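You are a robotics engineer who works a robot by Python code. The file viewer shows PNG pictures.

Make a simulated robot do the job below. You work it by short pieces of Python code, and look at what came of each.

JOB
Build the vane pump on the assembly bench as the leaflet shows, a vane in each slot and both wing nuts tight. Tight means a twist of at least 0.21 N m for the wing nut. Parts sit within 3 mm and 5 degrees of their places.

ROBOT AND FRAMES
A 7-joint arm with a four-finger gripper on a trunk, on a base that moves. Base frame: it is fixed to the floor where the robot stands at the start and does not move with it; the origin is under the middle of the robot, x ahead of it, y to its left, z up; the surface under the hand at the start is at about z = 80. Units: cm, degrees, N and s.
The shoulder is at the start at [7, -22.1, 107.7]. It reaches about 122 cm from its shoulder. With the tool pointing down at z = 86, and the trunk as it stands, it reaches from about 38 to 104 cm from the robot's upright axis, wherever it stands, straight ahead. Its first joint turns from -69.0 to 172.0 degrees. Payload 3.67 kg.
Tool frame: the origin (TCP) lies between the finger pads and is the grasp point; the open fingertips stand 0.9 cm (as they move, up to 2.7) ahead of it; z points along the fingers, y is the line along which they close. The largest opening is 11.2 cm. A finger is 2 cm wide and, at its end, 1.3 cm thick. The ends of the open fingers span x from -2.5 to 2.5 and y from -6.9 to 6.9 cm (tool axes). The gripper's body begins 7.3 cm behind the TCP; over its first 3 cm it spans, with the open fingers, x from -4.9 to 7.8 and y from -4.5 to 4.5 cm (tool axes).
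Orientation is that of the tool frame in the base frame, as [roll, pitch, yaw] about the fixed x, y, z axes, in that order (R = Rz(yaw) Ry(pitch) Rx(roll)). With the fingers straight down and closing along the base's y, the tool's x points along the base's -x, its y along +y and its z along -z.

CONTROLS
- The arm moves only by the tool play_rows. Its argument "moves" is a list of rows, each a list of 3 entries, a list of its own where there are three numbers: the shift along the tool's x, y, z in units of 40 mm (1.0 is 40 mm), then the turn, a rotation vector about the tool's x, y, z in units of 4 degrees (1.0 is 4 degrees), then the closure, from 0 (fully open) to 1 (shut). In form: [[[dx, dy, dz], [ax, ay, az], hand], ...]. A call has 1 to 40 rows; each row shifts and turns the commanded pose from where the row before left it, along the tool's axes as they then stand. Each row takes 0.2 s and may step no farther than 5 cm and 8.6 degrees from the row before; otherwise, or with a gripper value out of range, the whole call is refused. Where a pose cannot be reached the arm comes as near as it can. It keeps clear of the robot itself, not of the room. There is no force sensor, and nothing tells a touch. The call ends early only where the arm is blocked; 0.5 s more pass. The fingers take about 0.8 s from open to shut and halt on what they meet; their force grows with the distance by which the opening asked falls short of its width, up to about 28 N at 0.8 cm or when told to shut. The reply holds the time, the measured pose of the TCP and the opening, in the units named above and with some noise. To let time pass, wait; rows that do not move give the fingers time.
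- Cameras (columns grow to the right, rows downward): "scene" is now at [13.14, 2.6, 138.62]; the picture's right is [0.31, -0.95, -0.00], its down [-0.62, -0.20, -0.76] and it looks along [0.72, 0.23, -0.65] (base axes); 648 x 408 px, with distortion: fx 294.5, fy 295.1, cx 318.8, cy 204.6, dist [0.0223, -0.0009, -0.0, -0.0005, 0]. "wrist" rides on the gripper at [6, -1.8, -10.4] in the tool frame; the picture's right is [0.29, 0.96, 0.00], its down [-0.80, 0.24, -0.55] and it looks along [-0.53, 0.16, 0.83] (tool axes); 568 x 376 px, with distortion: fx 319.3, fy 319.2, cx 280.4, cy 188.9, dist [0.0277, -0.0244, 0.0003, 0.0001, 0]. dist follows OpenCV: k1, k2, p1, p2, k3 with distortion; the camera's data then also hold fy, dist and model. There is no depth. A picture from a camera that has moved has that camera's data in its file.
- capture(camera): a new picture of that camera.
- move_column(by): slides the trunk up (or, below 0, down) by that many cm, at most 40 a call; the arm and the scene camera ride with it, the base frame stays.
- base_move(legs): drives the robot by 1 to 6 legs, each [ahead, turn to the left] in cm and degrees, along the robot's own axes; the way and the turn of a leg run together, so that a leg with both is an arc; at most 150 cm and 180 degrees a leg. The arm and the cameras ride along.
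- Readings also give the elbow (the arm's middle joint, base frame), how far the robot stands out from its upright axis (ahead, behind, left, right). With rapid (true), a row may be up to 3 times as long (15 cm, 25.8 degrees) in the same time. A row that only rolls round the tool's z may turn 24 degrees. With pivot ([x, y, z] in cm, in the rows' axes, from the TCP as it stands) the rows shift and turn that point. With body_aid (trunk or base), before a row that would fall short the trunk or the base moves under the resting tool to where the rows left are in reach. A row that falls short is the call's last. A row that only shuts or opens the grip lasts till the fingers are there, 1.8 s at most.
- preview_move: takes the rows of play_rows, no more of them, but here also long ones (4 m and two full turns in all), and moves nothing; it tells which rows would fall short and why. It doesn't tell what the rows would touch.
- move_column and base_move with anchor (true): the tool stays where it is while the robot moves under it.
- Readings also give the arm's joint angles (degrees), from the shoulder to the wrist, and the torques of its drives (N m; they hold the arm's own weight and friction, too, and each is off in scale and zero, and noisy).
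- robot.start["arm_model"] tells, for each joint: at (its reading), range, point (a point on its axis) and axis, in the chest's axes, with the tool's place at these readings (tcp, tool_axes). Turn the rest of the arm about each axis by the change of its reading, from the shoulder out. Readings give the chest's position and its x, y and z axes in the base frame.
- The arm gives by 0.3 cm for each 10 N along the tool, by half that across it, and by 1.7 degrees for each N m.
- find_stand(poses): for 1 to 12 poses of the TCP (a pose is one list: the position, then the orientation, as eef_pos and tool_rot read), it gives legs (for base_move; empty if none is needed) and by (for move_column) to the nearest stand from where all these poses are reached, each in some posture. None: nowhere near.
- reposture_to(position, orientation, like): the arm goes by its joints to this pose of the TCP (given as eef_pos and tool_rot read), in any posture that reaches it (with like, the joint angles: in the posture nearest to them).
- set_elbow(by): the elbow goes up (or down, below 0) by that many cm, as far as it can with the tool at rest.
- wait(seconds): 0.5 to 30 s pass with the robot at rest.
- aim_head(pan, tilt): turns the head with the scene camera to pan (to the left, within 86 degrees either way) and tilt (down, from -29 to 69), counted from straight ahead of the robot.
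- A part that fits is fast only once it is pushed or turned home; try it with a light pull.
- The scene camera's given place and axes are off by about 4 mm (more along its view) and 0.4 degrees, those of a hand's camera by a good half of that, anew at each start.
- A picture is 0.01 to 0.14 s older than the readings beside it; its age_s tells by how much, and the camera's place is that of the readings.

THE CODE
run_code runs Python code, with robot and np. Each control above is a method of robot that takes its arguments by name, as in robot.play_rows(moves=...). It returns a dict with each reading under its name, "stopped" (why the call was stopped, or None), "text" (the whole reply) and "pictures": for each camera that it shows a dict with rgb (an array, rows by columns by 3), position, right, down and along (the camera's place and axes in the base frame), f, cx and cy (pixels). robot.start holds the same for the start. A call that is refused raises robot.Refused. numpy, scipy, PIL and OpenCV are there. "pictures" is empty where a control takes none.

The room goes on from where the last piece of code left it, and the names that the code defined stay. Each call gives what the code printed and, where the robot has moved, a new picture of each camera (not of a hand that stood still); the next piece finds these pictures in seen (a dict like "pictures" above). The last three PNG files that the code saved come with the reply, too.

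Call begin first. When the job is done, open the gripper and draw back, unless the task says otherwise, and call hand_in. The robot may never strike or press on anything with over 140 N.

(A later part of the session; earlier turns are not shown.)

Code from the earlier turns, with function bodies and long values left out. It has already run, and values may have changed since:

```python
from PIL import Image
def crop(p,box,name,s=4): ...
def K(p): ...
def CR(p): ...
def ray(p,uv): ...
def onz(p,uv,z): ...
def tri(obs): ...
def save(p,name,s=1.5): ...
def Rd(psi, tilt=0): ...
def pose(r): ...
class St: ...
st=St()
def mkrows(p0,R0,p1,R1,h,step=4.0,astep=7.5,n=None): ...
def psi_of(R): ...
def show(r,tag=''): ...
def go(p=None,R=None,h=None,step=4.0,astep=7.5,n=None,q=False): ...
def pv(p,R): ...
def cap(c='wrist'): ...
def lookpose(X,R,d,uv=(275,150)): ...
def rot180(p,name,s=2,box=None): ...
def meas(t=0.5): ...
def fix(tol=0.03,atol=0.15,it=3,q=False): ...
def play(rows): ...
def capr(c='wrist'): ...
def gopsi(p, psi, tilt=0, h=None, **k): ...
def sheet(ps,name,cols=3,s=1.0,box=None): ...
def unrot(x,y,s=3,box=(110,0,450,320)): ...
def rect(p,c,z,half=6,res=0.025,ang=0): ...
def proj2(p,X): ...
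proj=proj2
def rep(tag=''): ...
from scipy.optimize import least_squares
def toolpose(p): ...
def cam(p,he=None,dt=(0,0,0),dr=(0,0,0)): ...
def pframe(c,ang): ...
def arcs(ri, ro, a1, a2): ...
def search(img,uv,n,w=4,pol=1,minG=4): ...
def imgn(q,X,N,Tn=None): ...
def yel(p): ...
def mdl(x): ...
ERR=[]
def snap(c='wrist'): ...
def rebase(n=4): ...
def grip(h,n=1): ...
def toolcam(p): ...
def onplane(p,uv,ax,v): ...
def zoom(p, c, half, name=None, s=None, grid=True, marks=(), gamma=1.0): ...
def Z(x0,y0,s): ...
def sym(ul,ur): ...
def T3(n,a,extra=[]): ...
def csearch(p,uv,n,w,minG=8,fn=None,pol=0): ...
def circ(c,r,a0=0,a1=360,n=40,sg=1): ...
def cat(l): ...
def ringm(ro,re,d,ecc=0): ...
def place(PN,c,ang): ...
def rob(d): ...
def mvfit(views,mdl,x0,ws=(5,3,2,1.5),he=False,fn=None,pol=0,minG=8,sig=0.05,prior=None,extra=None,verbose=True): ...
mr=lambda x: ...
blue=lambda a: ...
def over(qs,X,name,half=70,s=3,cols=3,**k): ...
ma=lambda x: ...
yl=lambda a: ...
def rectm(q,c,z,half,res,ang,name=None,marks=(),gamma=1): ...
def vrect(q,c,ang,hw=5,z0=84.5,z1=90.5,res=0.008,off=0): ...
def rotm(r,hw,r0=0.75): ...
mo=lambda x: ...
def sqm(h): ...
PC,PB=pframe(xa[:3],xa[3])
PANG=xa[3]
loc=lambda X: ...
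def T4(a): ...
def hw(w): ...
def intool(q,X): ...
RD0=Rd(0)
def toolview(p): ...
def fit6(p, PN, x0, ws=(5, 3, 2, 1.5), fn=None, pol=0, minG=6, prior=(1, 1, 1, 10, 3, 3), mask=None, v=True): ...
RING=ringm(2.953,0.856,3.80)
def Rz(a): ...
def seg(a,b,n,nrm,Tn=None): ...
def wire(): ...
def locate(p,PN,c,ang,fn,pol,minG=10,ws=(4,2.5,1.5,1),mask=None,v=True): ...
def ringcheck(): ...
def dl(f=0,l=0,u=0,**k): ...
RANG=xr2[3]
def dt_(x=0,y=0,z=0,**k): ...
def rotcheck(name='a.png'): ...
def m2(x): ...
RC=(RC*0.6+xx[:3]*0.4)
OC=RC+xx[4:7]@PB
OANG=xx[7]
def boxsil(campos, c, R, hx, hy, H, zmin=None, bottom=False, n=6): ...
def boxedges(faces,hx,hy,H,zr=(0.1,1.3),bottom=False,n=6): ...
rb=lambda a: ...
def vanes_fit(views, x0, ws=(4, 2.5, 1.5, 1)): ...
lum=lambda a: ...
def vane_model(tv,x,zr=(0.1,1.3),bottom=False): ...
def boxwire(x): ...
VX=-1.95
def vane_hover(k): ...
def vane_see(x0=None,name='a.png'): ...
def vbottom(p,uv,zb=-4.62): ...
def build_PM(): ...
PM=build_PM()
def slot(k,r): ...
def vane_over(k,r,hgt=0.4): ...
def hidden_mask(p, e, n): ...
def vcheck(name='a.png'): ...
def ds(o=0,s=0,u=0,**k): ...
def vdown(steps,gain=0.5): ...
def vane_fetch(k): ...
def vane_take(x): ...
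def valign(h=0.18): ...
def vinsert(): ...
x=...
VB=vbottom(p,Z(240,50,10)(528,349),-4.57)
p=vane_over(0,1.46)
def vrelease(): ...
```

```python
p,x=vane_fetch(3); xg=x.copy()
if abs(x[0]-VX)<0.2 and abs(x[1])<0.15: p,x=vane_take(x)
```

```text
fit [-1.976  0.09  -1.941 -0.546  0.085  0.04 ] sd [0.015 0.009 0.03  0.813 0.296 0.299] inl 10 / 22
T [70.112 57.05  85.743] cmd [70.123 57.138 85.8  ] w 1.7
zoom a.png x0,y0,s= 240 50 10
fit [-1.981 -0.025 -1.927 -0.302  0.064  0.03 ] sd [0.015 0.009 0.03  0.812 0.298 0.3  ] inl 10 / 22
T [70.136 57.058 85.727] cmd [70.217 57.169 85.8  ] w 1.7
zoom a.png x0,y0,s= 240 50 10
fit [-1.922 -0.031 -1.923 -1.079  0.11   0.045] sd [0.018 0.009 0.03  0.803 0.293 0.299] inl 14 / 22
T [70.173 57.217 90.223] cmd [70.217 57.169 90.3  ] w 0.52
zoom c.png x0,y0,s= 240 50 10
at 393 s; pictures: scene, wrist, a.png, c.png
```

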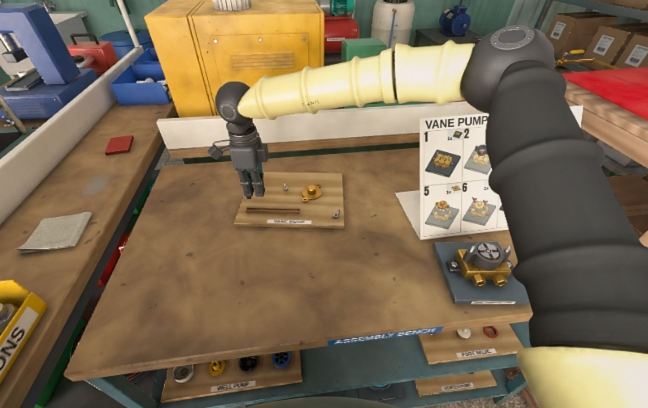

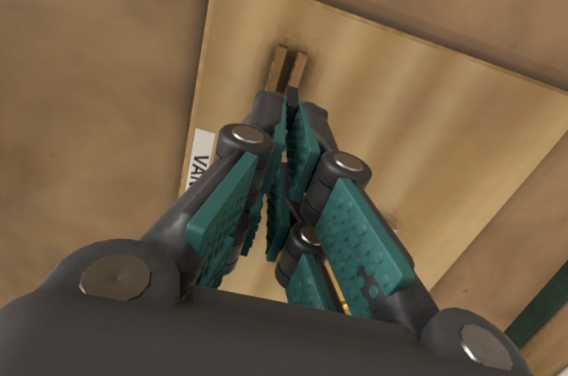

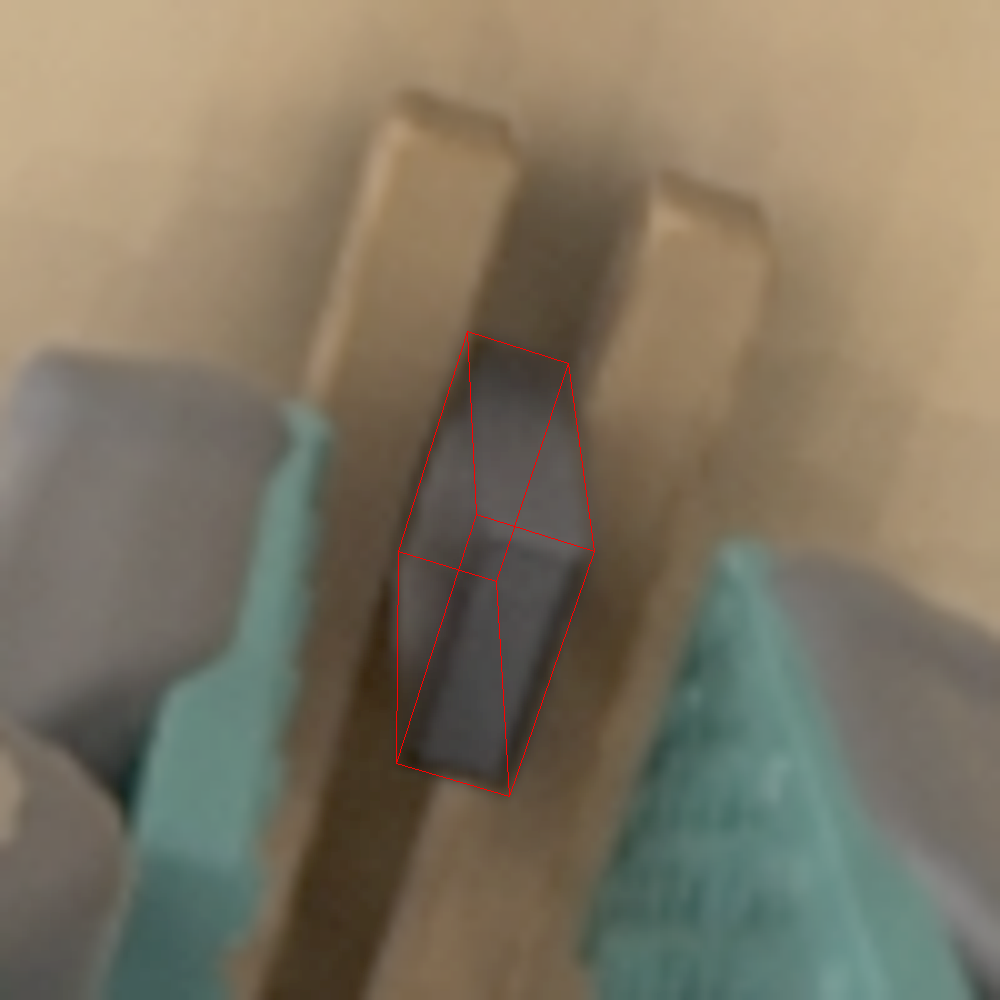

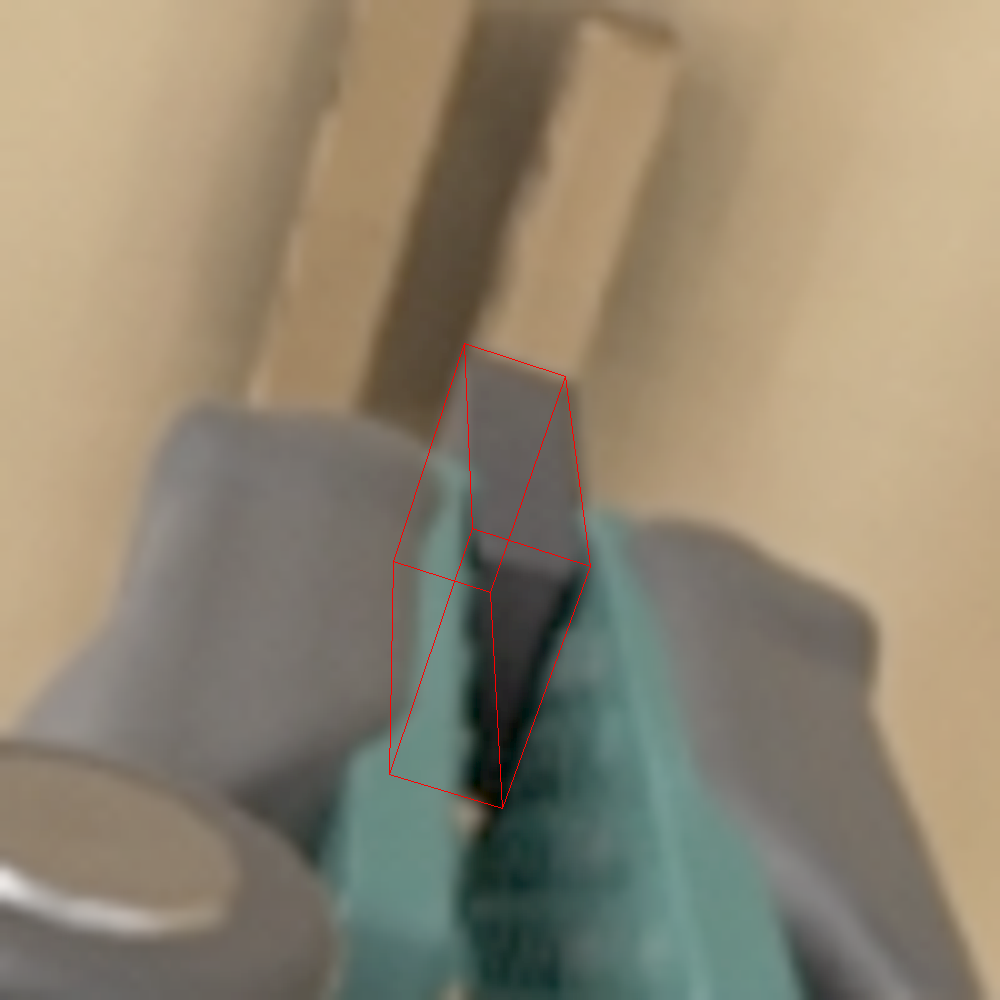

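```python
VB=vbottom(p,Z(240,50,10)(521,369),-4.59); print(VB)
p=vane_over(2,1.48)
if valign(): q=vinsert()
```

```text
[-1.888  0.027 -4.59 ]
vane bottom rel slot (out,side,up) [-0.145 -0.07   0.348] yaw 0.02 inl 56 shift [-0.049  0.104  0.012] lag -0.05 w 0.52
vane bottom rel slot (out,side,up) [-0.065 -0.005  0.202] yaw 0.03 inl 46 shift [-0.033  0.027 -0.017] lag -0.03 w 0.52
vane bottom rel slot (out,side,up) [-0.004  0.026  0.105] yaw 0.05 inl 38 shift [-0.02   0.054 -0.045] lag -0.10 w 0.52
vane bottom rel slot (out,side,up) [ 0.045 -0.044 -0.092] yaw 0.04 inl 44 shift [0.015 0.11  0.018] lag -0.05 w 0.52
vane bottom rel slot (out,side,up) [ 0.003 -0.03  -0.349] yaw 0.02 inl 40 shift [ 0.011 -0.039  0.009] lag -0.05 w 0.52
vane bottom rel slot (out,side,up) [-0.043 -0.039 -0.755] yaw 0.06 inl 40 shift [ 0.06   0.024 -0.05 ] lag -0.04 w 0.52
vane bottom rel slot (out,side,up) [ 0.011  0.05  -1.14 ] yaw 0.05 inl 37 shift [-0.036  0.051 -0.017] lag -0.00 w 0.52
vane bottom rel slot (out,side,up) [-0.03   0.045 -1.569] yaw 0.06 inl 37 shift [-0.021  0.074 -0.026] lag -0.02 w 0.52
vane bottom rel slot (out,side,up) [ 0.023  0.015 -1.754] yaw 0.09 inl 38 shift [ 0.025  0.035 -0.045] lag -0.05 w 0.52
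at 413 s; pictures: scene, wrist, a.png, b.png
```

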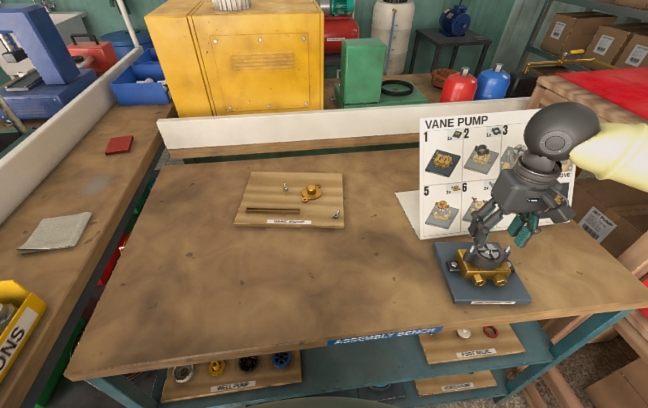

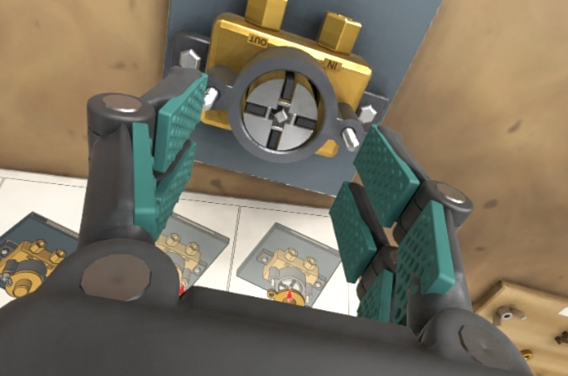

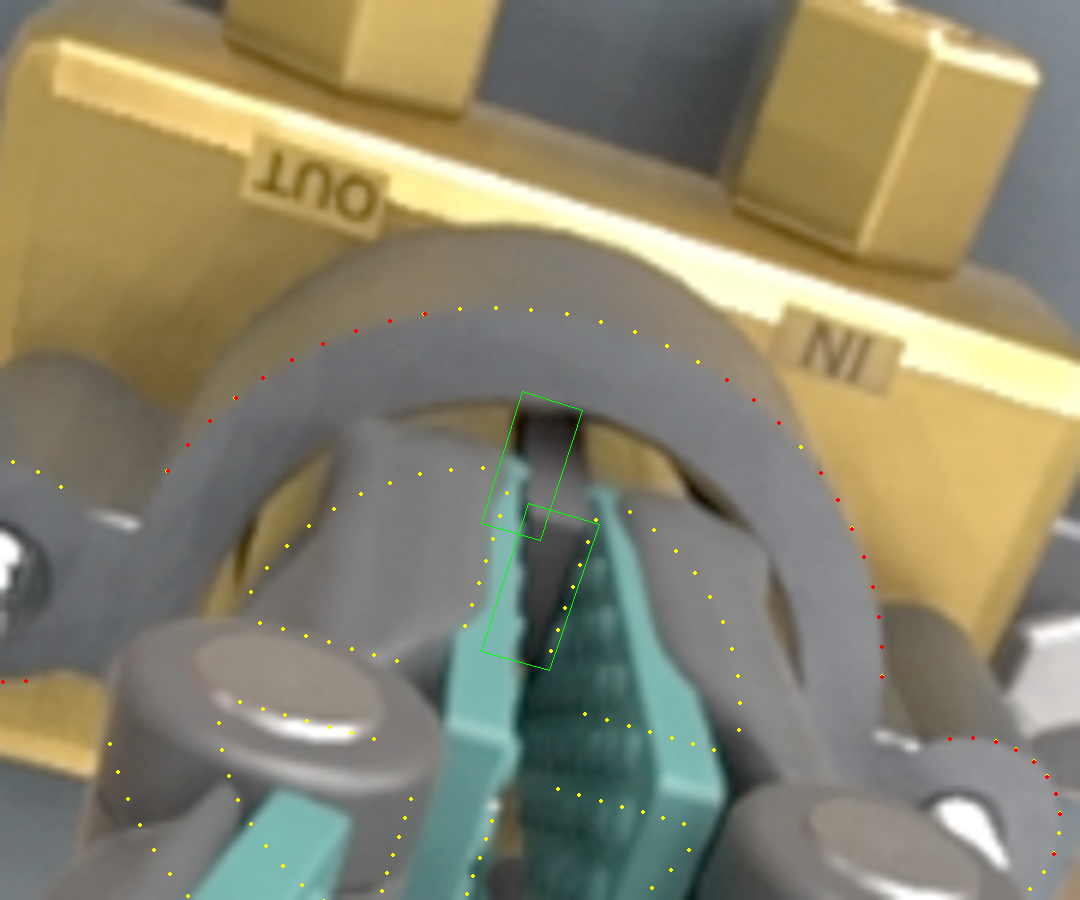

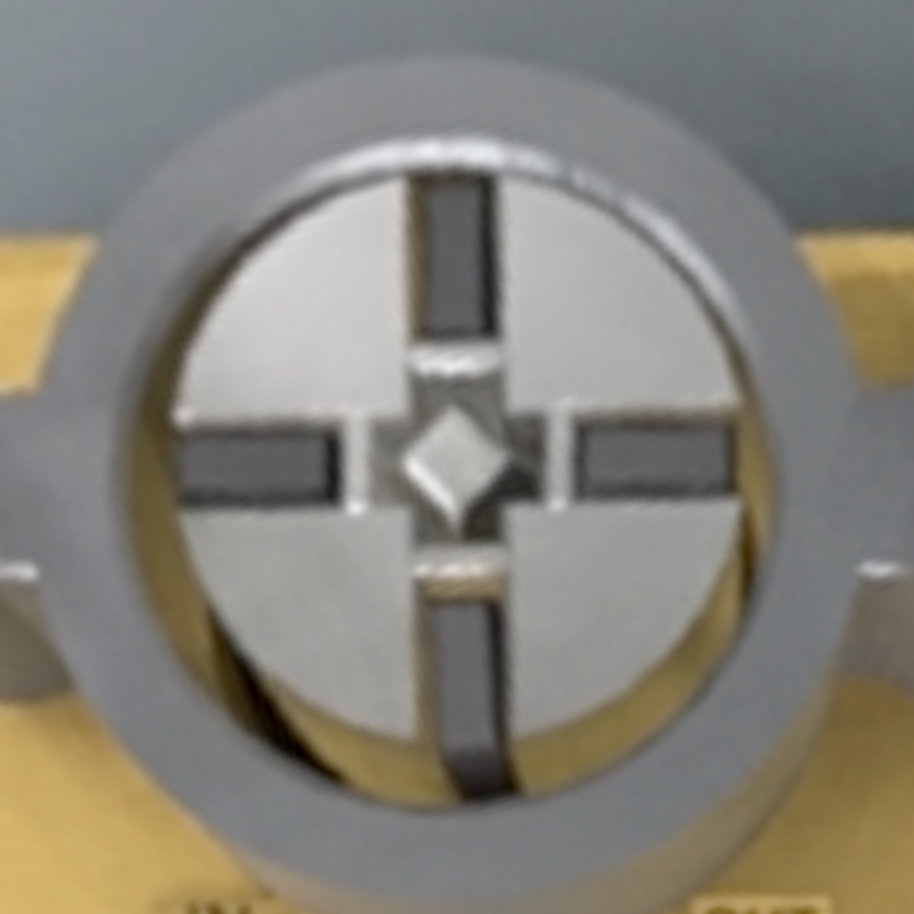

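```python
go(st.p+[0,0,2],q=True); grip(0); ims=[]
for psi,tilt,d in [(-20,-25,16.5),(-80,12,18.5)]:
    R=Rd(psi,tilt);P=lookpose(PC+[0,0,2.8],R,d,(275,150)); 
    gopsi([P[0],P[1],max(P[2],94.5)],psi,tilt); go(P,q=True); p=snap()
    t,X=locate(p,PM,RC,RANG,None,0,5,v=False); q=cam(p,dt=t-p['T'][0]); ims.append((255*(rect(q,OC,OC[2],2.6,.007,OANG)[0]/255.)**.7).astype(np.uint8))
sheet(ims,'a.png',2)
go(st.p+[0,0,4],q=True); gopsi([78,40,97],-80,step=3.5,astep=6)
CV=[]
for X,psi,tilt,d in [([82.2,48,82],-100,0,18),([82.2,48,82],-100,-28,17),([82.2,48,82],-190,0,18),([82.2,48,82],-10,0,18),([82.2,48,82],-10,-28,17),([82.2,48,82],50,10,19)]:
    R=Rd(psi,tilt);P=lookpose(X,R,d,(275,150)); gopsi(P,psi,tilt); p=snap(); CV.append(p); print(P,ERR[-1])
sheet(CV,'b.png',3,1.6,(130,10,430,290))
```

```text
[82.398 49.713 87.607] [ 0.035 -0.024 -0.16  -0.222 -0.164  0.317]
[82.025 46.939 86.766] [-0.002  0.108 -0.012 -0.078  0.181  0.23 ]
[83.913 47.802 87.607] [-0.059  0.147  0.037 -0.052  0.042  0.008]
[80.487 48.198 87.607] [ 0.033  0.142 -0.035  0.257 -0.167  0.047]
[83.261 47.825 86.766] [ 0.027  0.066  0.083  0.28  -0.322  0.066]
[80.275 45.37  88.027] [-0.097  0.189  0.022 -0.089 -0.116  0.256]
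at 443 s; pictures: scene, wrist, a.png, b.png
```

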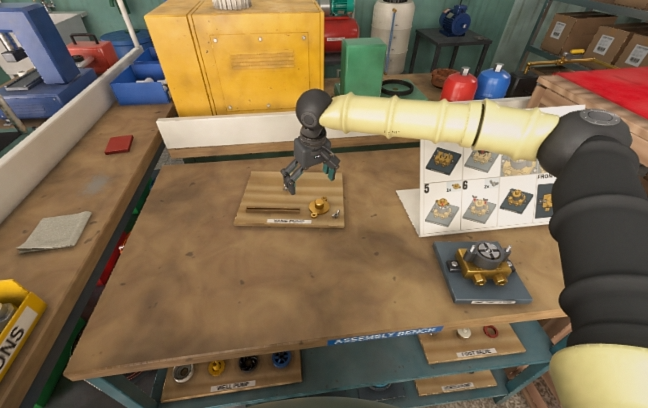

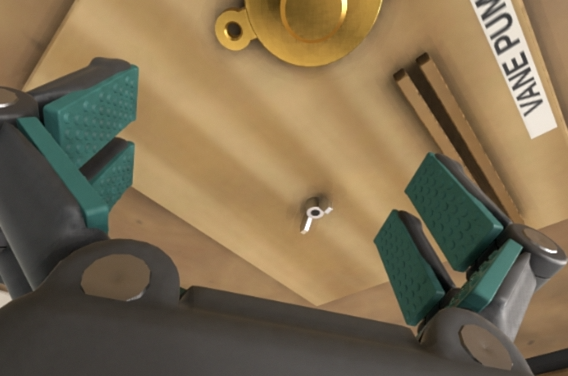

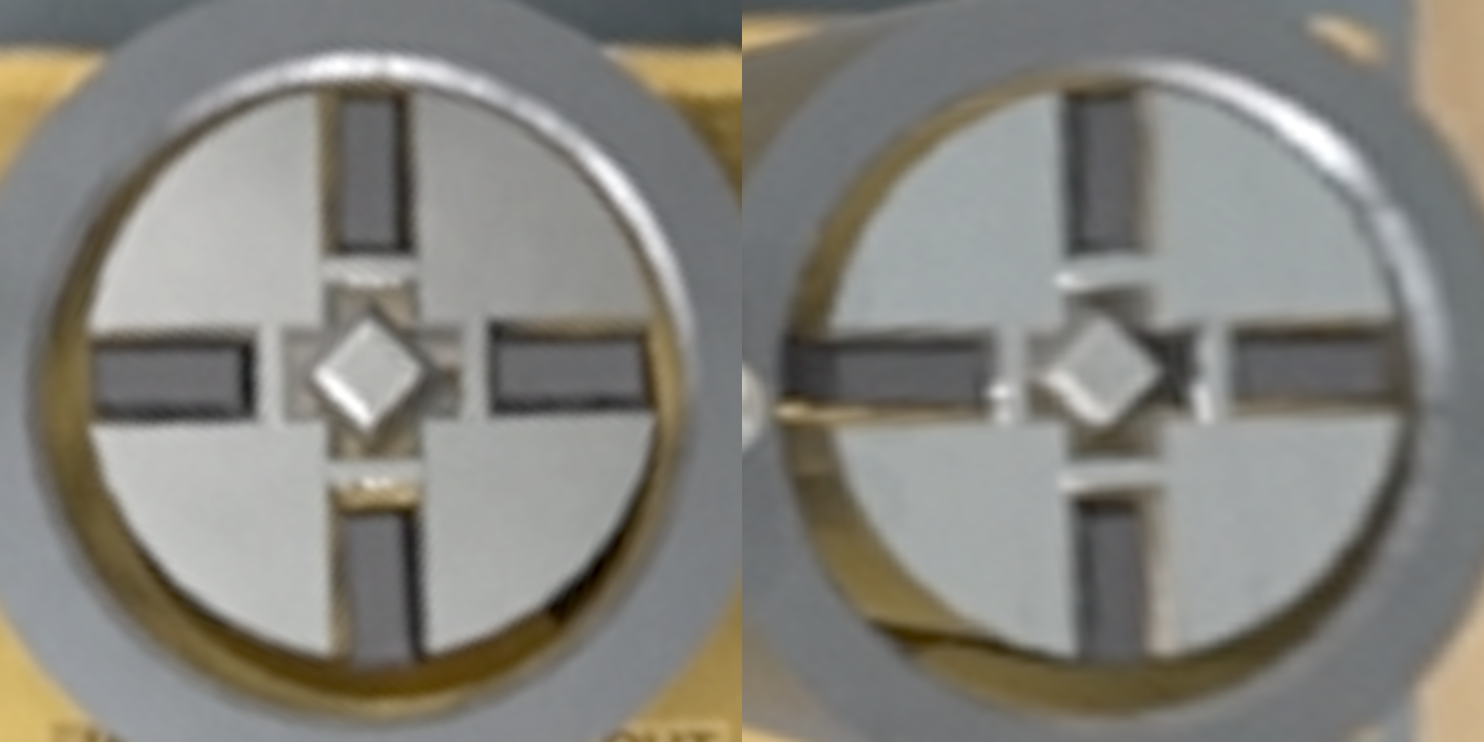

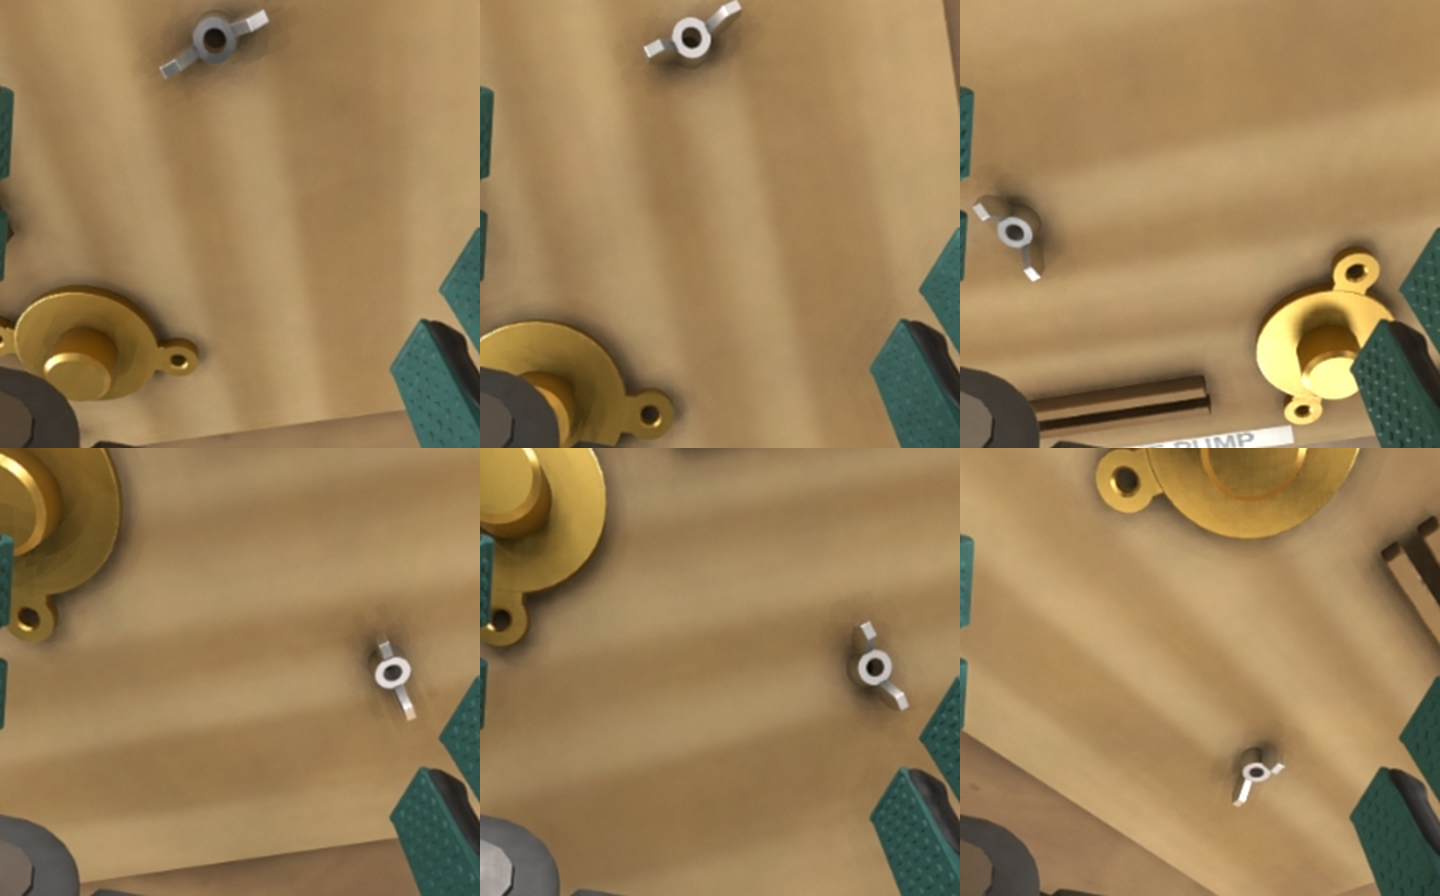

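```python
def sh(i,X,Y): return ((X-480*(i%3))/1.6+130,(Y-448*(i//3))/1.6+10)
for i,X,Y in [(0,178,358),(1,649,414),(2,1355,272),(2,1302,410),(3,29,618),(4,502,618),(5,1125,480)]:
    print('ear',i,onz(CV[i],sh(i,X,Y),81.55))
for i,X,Y in [(0,214,39),(1,691,38),(2,1014,232),(3,393,672),(4,874,667),(5,1256,772)]:
    print('nut',i,onz(CV[i],sh(i,X,Y),82.05))
s=seen['scene']; zoom(s,(300,200),(70,45),'a.png',8);
print(st.r['text'])
```

```text
ear 0 [80.975 41.36  81.55 ]
ear 1 [80.862 41.431 81.55 ]
ear 2 [80.786 41.376 81.55 ]
ear 2 [73.081 41.68  81.55 ]
ear 3 [81.05  41.407 81.55 ]
ear 4 [80.956 41.482 81.55 ]
ear 5 [80.969 41.415 81.55 ]
nut 0 [81.344 54.005 82.05 ]
nut 1 [81.263 54.075 82.05 ]
nut 2 [81.277 54.124 82.05 ]
nut 3 [81.35  54.061 82.05 ]
nut 4 [81.405 54.074 82.05 ]
nut 5 [81.296 54.068 82.05 ]
zoom a.png x0,y0,s= 230 155 8
t: 443.0
eef_pos: [80.1, 45.64, 88.0]
tool_rot: [-179.8, 10.0, -129.7]
width: 11.21
joint angles: [96.0, 33.6, 84.6, 99.5, 87.8, 79.7, -138.3]
joint torques: [53.9, 0.88, 20.96, -1.9, -0.29, 0.18, -0.27]
elbow: [74.86, -5.27, 112.01]
trunk travel left (down, up): [-52.5, 31.5]
robot x, y, heading: [7.38, 15.4, 25.6]
stands out: [84.0, 28.0, 30.0, 56.1]
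chest position: [7.25, 15.47, 107.57]
chest axes: [[0.9023, 0.431, -0.0001], [-0.431, 0.9023, 0.0002], [0.0002, -0.0001, 1.0]]
head pan, tilt: [-5.0, 42.0]
at 443 s; pictures: a.png
```

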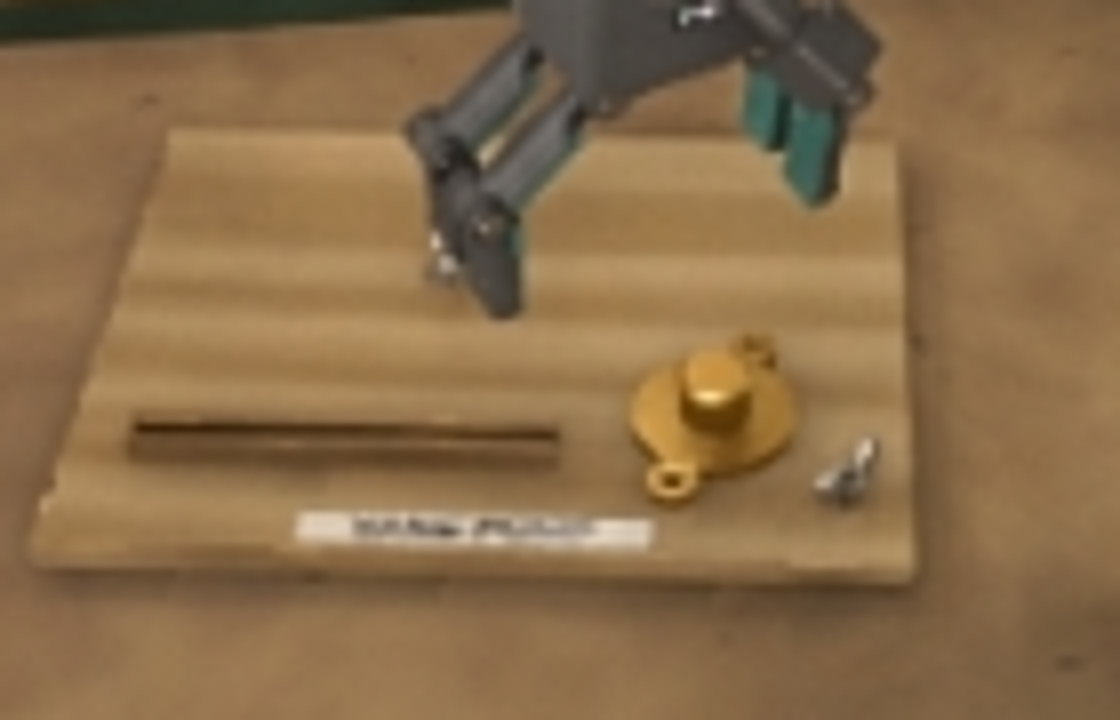

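```python
go(st.p+[0,0,4],q=True); NV=CV; CV=[]
for X,psi,tilt,d in [([76.5,40,82],50,10,19),([76.5,40,82],-10,0,18),([76.5,40,82],-10,-28,17.5),([76.5,40,82],-100,-28,17.5),([76.5,40,82],-100,0,18),([76.5,40,82],-190,0,18)]:
    R=Rd(psi,tilt);P=lookpose(X,R,d,(275,150)); gopsi(P,psi,tilt); p=snap(); CV.append(p); print(P,ERR[-1])
mc=lambda x:place(ringm(*x[4:8]),x[:3],x[3])
xc,CQ=mvfit(CV,mc,[77.0,41.53,81.58,-2.2,2.95,0.86,3.8,0],ws=(4,3,2,1.5))
over(CQ,mc(xc)[0],'b.png',100,2)
```

```text
[74.575 37.37  88.027] [ 0.165  0.19  -0.015 -0.064 -0.062  0.247]
[74.787 40.198 87.607] [-0.026  0.034 -0.056  0.03   0.057  0.08 ]
[77.569 39.766 87.262] [ 0.079 -0.056  0.021  0.118 -0.26   0.102]
[76.266 38.931 87.262] [-0.01  -0.027 -0.002  0.397 -0.101  0.272]
[76.698 41.713 87.607] [ 0.088 -0.016 -0.081 -0.004 -0.03   0.265]
[78.213 39.802 87.607] [-0.081 -0.174 -0.042  0.033  0.139  0.351]
cost 127.0 n 556 [77.162 41.537 81.813 -2.18   2.929  0.851  3.788 -0.006] sd [0.021 0.021 0.05  0.027 0.008 0.003 0.011 0.002]
dt [[0.0, -0.08, 0.05], [0.04, 0.03, 0.06], [-0.02, 0.05, 0.01], [0.08, -0.06, -0.01], [-0.1, -0.04, -0.07], [0.01, 0.1, -0.03]]
at 458 s; pictures: scene, wrist, b.png
```

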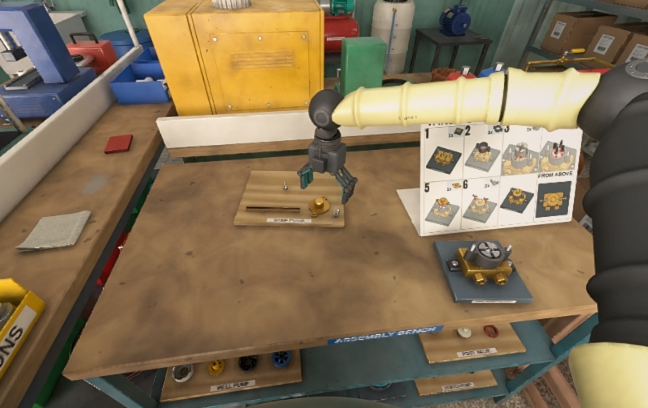

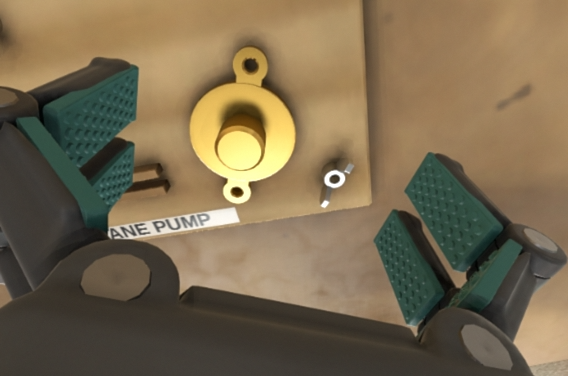

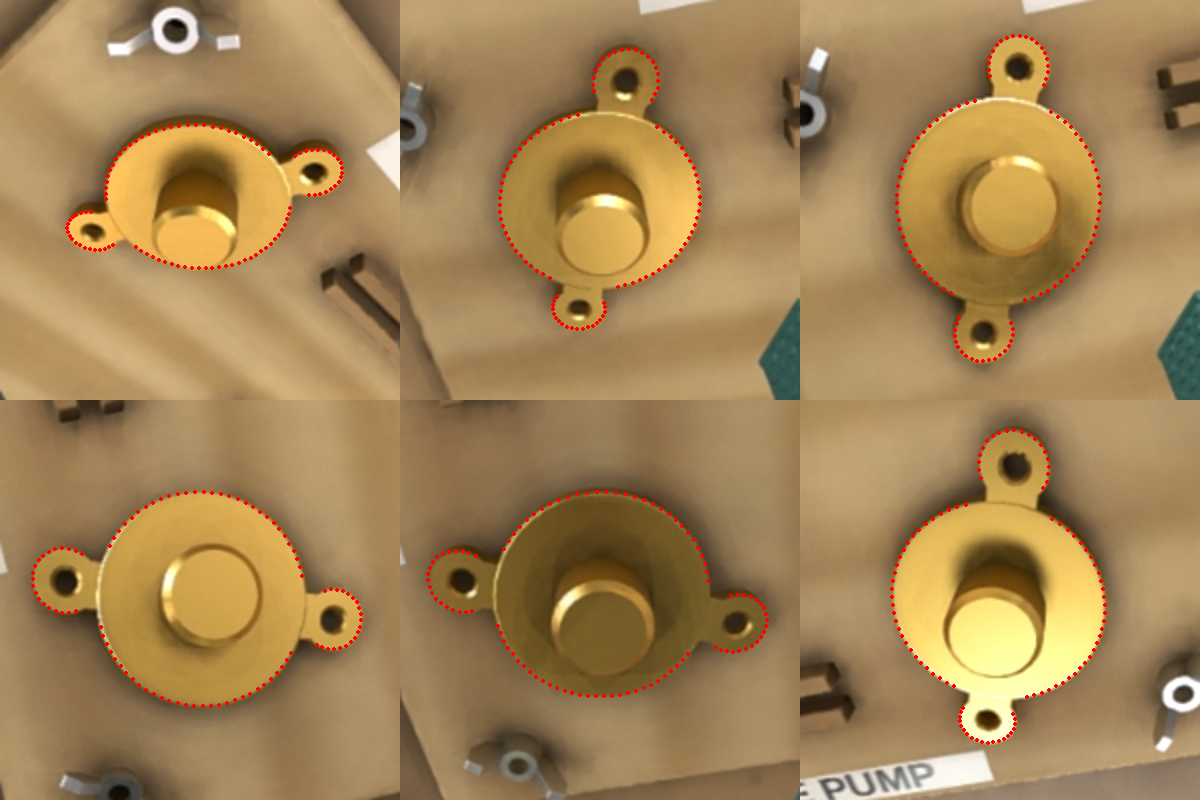

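```python
xc,CQ=mvfit(CV,lambda x:place(ringm(2.95,.856,3.8),x[:3],x[3]),xc[:4],ws=(2,1.5))
def fitq(qs,mdl,x0,ws=(4,2.5,1.5,1),fn=None,pol=0,minG=8):
    x=np.array(x0,float)
    for w in ws:
        M=mdl(x);O=[]
        for q in qs:
            uv,n=imgn(q,*M); e,ok,b=csearch(q,uv,n,w,minG,fn,pol); O.append((e,n,ok))
        s=least_squares(lambda x:np.concatenate([rob(((proj(q,mdl(x)[0])-e)*n).sum(1)[ok]/max(.3,w/5)) for q,(e,n,ok) in zip(qs,O)]),x,max_nfev=20); x=s.x
    print(x,s.cost); return x
xk=fitq(CQ,lambda x:circ(x[:3],x[3]),[xc[0],xc[1],83.5,1.1])
xn2=fitq(CQ,lambda x:circ(x[:3],x[3],n=24),[75.35,35.95,82.1,.53],fn=blue,pol=-1)
xn1,NQ=mvfit(NV,lambda x:circ(x[:3],x[3],n=24),[81.32,54.07,82.1,.53],ws=(3,2,1.5,1),fn=blue,pol=-1)
sheet([rect(q,xn2,xn2[2]+1.05,2.2,.01,0)[0] for q in CQ]+[rect(q,xn1,xn1[2]+1.05,2.2,.01,0)[0] for q in NQ[:6]],'a.png',4,.85)
over(CQ,np.r_[circ(xk[:3],xk[3])[0],circ(xk[:3]-[0,0,.15],1.28)[0]],'b.png',40,6)
```

```text
cost 137.1 n 557 [77.17  41.544 81.716 -2.189] sd [0.021 0.021 0.021 0.028]
dt [[-0.02, -0.13, 0.03], [-0.0, 0.03, 0.06], [-0.01, 0.04, 0.01], [0.08, -0.06, -0.0], [-0.1, 0.02, -0.06], [0.06, 0.1, -0.04]]
[77.192 41.545 83.53   1.1  ] 41.886717990704184
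[75.26  35.927 82.01   0.607] 32.01573522161052
cost 31.2 n 135 [81.325 54.035 82.118  0.604] sd [0.021 0.028 0.052 0.002]
dt [[-0.01, 0.05, 0.0], [0.07, -0.04, -0.02], [0.0, -0.05, -0.01], [-0.01, 0.03, 0.01], [-0.07, -0.01, -0.01], [0.02, 0.02, 0.03]]
at 458 s; pictures: a.png, b.png
```

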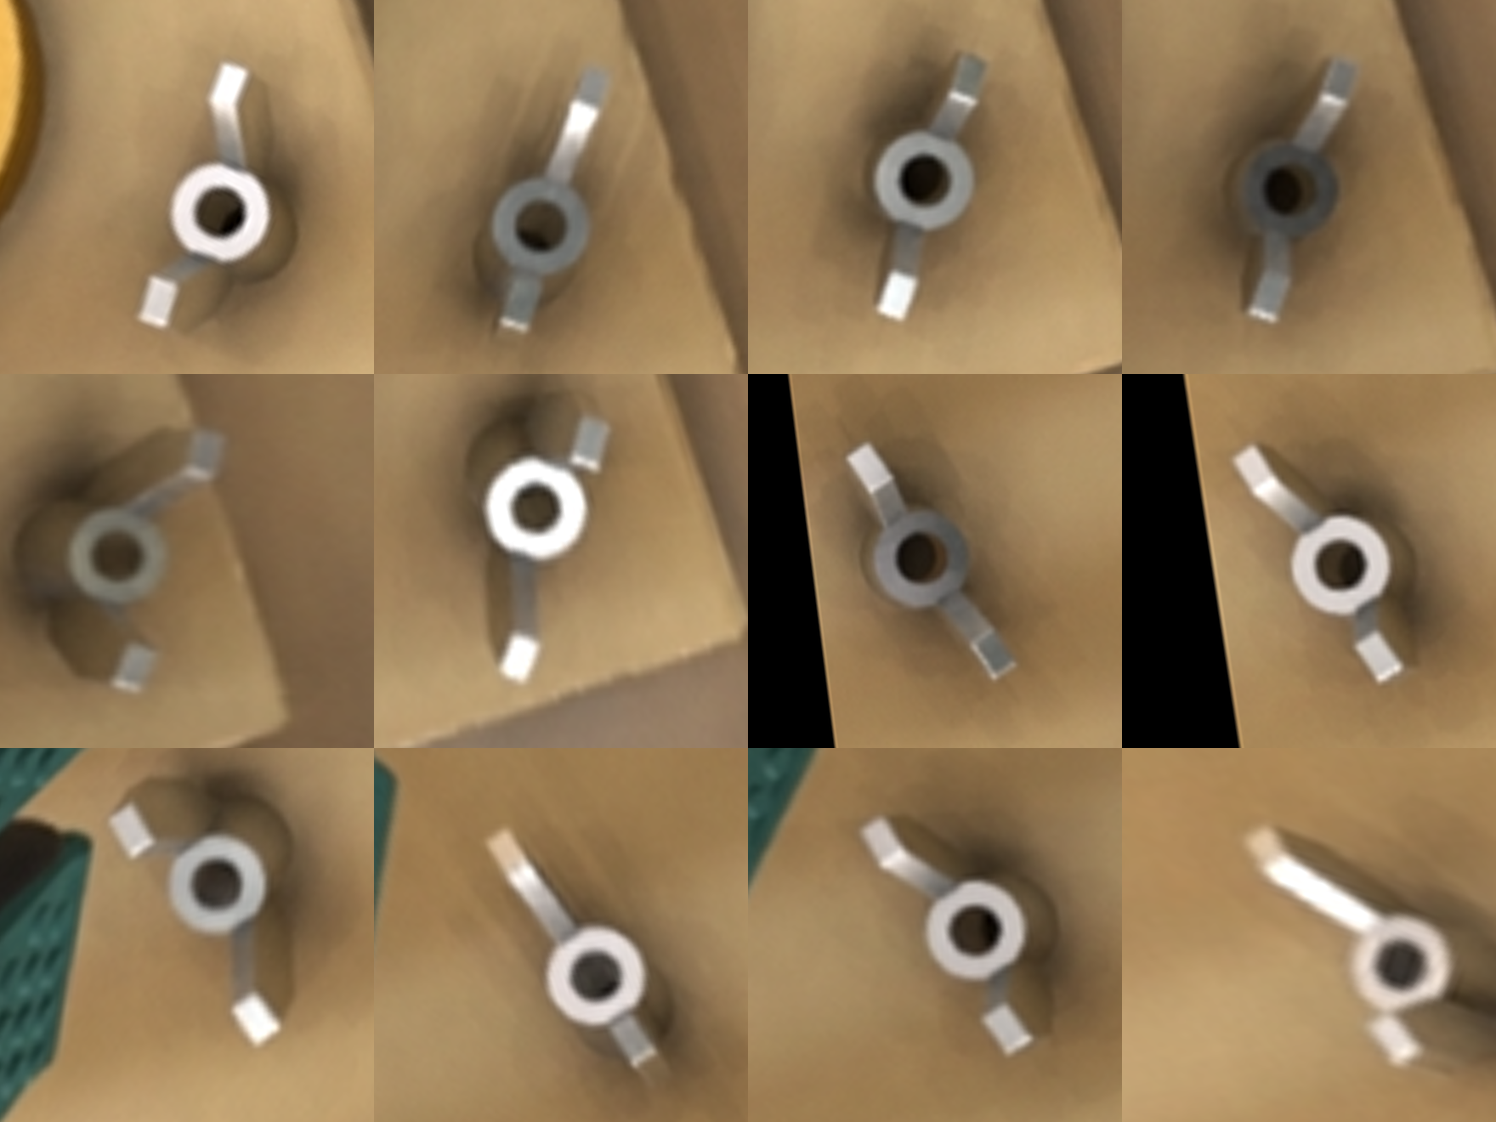

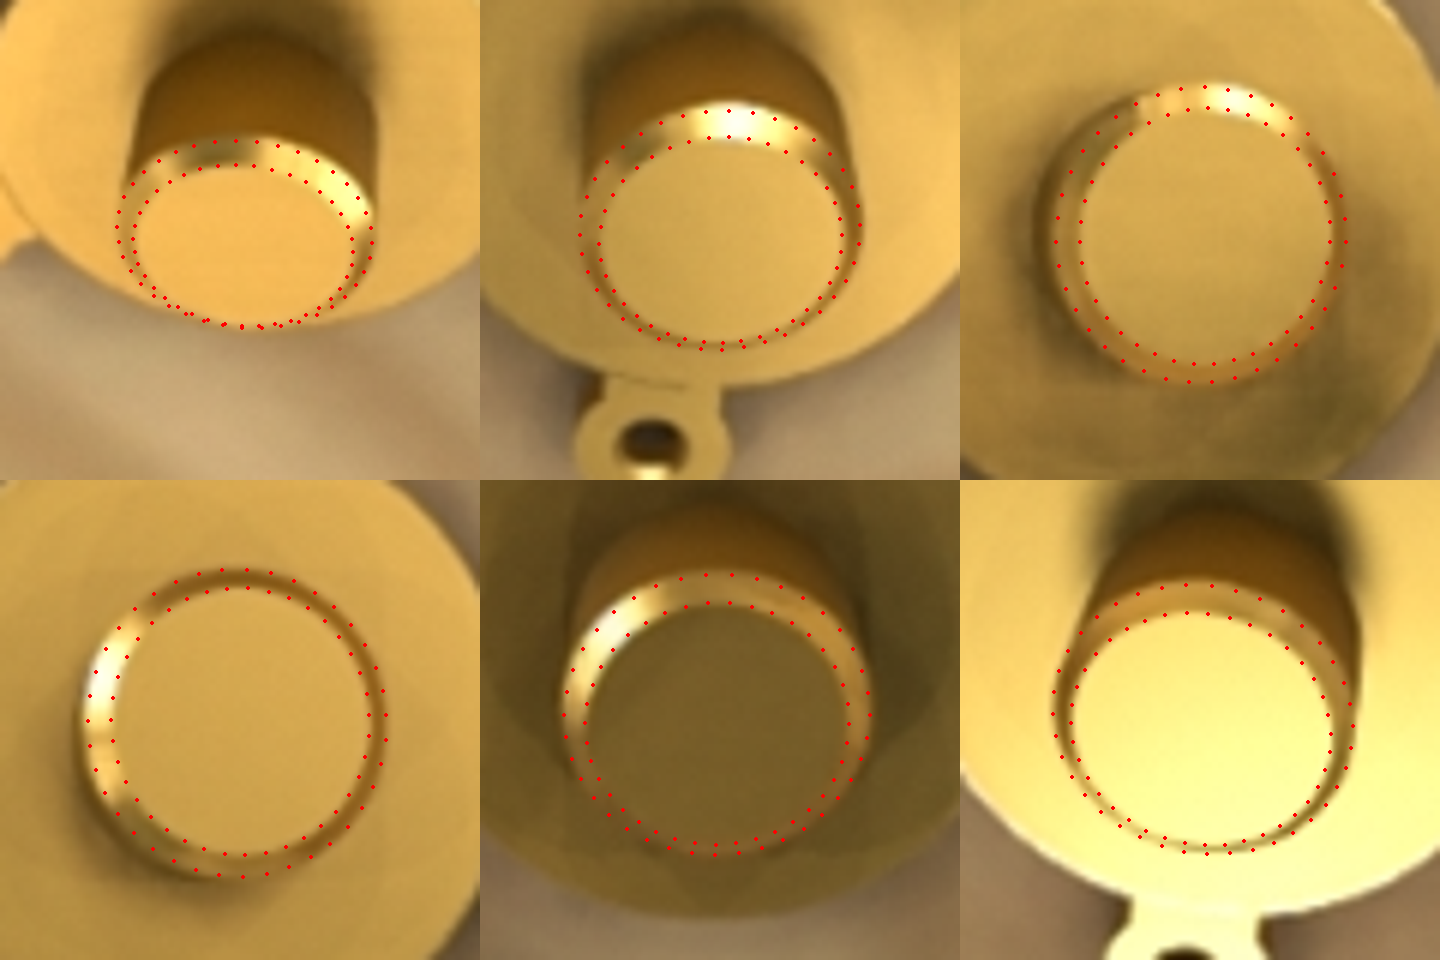

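```python
COV=cat([ringm(2.95,.856,3.8),circ([0,0,1.81],1.1,n=24)])
gopsi([xc[0],xc[1],90],xc[3],h=hw(4.2)); go([xc[0],xc[1],86.5],step=1.5,q=True); go([xc[0],xc[1],85.0],step=.75,q=True)
def covsee(x0,name='a.png',prior=(.5,.5,.2,3,.3,.3)):
    p=snap(); tv=toolview(p); x,X,inl=fit6(tv,COV,x0,ws=(4,2.5,1.5,1),minG=8,prior=prior); print(p['w'],p['T'][0],st.p)
    zoom(p,(284,130),(110,110),name,4,marks=[(proj(tv,X),'yellow'),(proj(tv,X[inl]),'red')]); return p,x
p,x=covsee([0,0,xc[2]-85,0,0,0])
```

```text
fit [-0.009 -0.007 -3.086 -0.247 -0.211 -0.117] sd [0.005 0.003 0.011 0.051 0.156 0.107] inl 79 / 124
4.22 [77.164 41.544 84.835] [77.17  41.544 85.   ]
zoom a.png x0,y0,s= 174 20 4
at 467 s; pictures: scene, wrist, a.png
```

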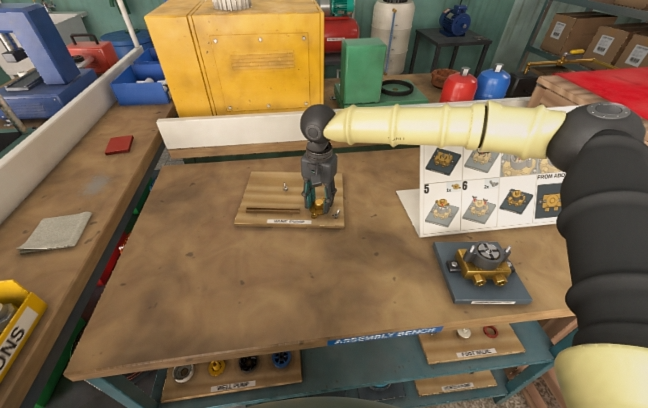

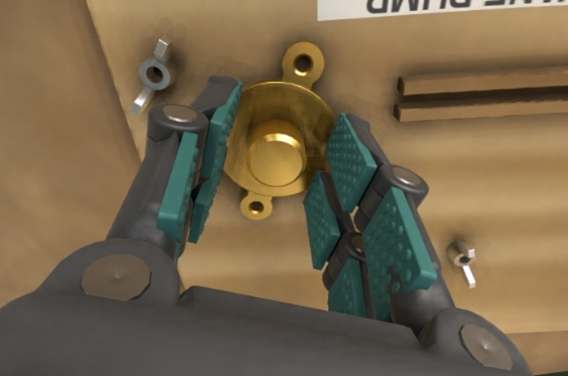

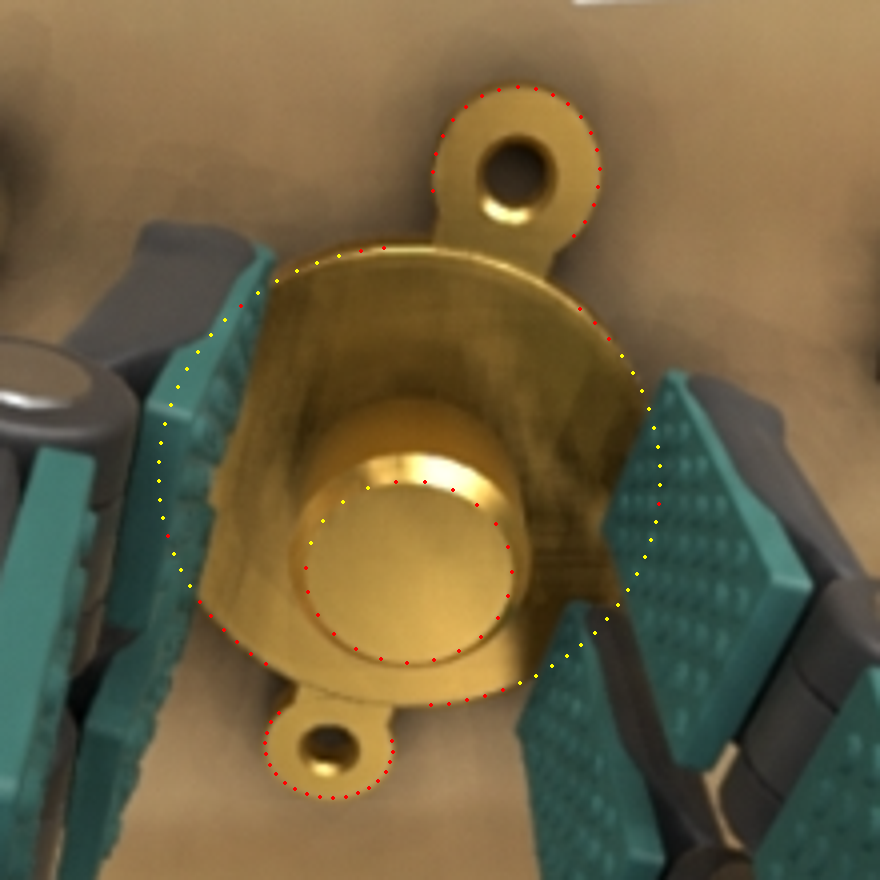

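```python
for w in (3.2,2.7,2.2,1.4): print(grip(hw(w)))
go(st.p+[0,0,1.0],step=.5,q=True); go(st.p+[0,0,4],step=2,q=True)
p,CH=covsee(x,'b.png',prior=(.3,.3,.3,3,2,2))
psi=PANG-90-CH[3]
go([*st.p[:2],97],q=True)
CT=PC+np.array([0.03,0.03,0])@PB   # stud midpoint in the ring-based frame
tgt=CT-Rz(psi)@CH[:3]*[1,1,0]
gopsi([tgt[0],tgt[1],97],psi,step=3.5,astep=6); go([tgt[0],tgt[1],PC[2]+4.6+0.6+0.5-CH[2]],step=1)
def covcheck():
    p=snap(); t,X=locate(p,RING,RC,RANG,None,0,6,ws=(3,2,1.2))
    tv=toolview(p); xh,Xr,inl=fit6(tv,COV,CH,ws=(2.5,1.5,1),prior=(.15,.1,.1,2,1,1),minG=6)
    Rw=p['T'][1]@RD0.T; b=t+Rw@(xh[:3]+[0,0,-0.5]); st.e=(b-[*CT[:2],RC[2]])@PB.T; st.t=t
    print('cover bottom rel. studs/ring top',st.e,'yaw %.2f'%(psi_of(p['T'][1])+xh[3]-PANG+90),'lag %.2f'%(t[2]-st.p[2]),'w',p['w'],st.r['joint torques'])
    q=cam(p,dt=t-p['T'][0])
    zoom(p,(284,120),(110,120),'a.png',4,marks=[(proj(q,wire()+CT-PC),'cyan'),(proj(q,place(RING,RC,RANG)[0]),'yellow'),(proj(p,X),'red'),(proj(tv,Xr[inl]),'lime')],gamma=.7); return p
p=covcheck()
```

```text
3.25
2.74
2.35
2.35
fit [ 0.076 -0.031 -3.187 -0.237 -0.583 -0.514] sd [0.011 0.005 0.019 0.096 0.21  0.145] inl 45 / 124
2.35 [77.193 41.61  89.767] [77.17  41.544 90.   ]
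zoom b.png x0,y0,s= 174 20 4
 t 476.2 pos [70.19  0.15 93.9 ] psi -68.9 z [ 0.002  0.001 -1.   ] w 2.35 err [ 0.112  0.058 -0.145] aerr [ 0.  -0.1  0.2] stop None
locate: shift [ 0.03   0.011 -0.072] dang -0.01 inl 37 tool in pump frame [ 0.225 -0.029  8.795] psi-PANG -89.48 tilt [ 0.11 -0.01] cmd [0.061 0.106 8.887]
fit [-0.018 -0.04  -3.04  -0.286 -0.492 -0.039] sd [0.008 0.004 0.017 0.069 0.193 0.129] inl 53 / 124
cover bottom rel. studs/ring top [ 0.162 -0.041  2.479] yaw 0.25 lag -0.09 w 2.35 [25.61, -11.68, 17.96, -1.96, 0.12, 0.43, -0.26]
zoom a.png x0,y0,s= 174 0 4
at 477 s; pictures: scene, wrist, b.png, a.png
```

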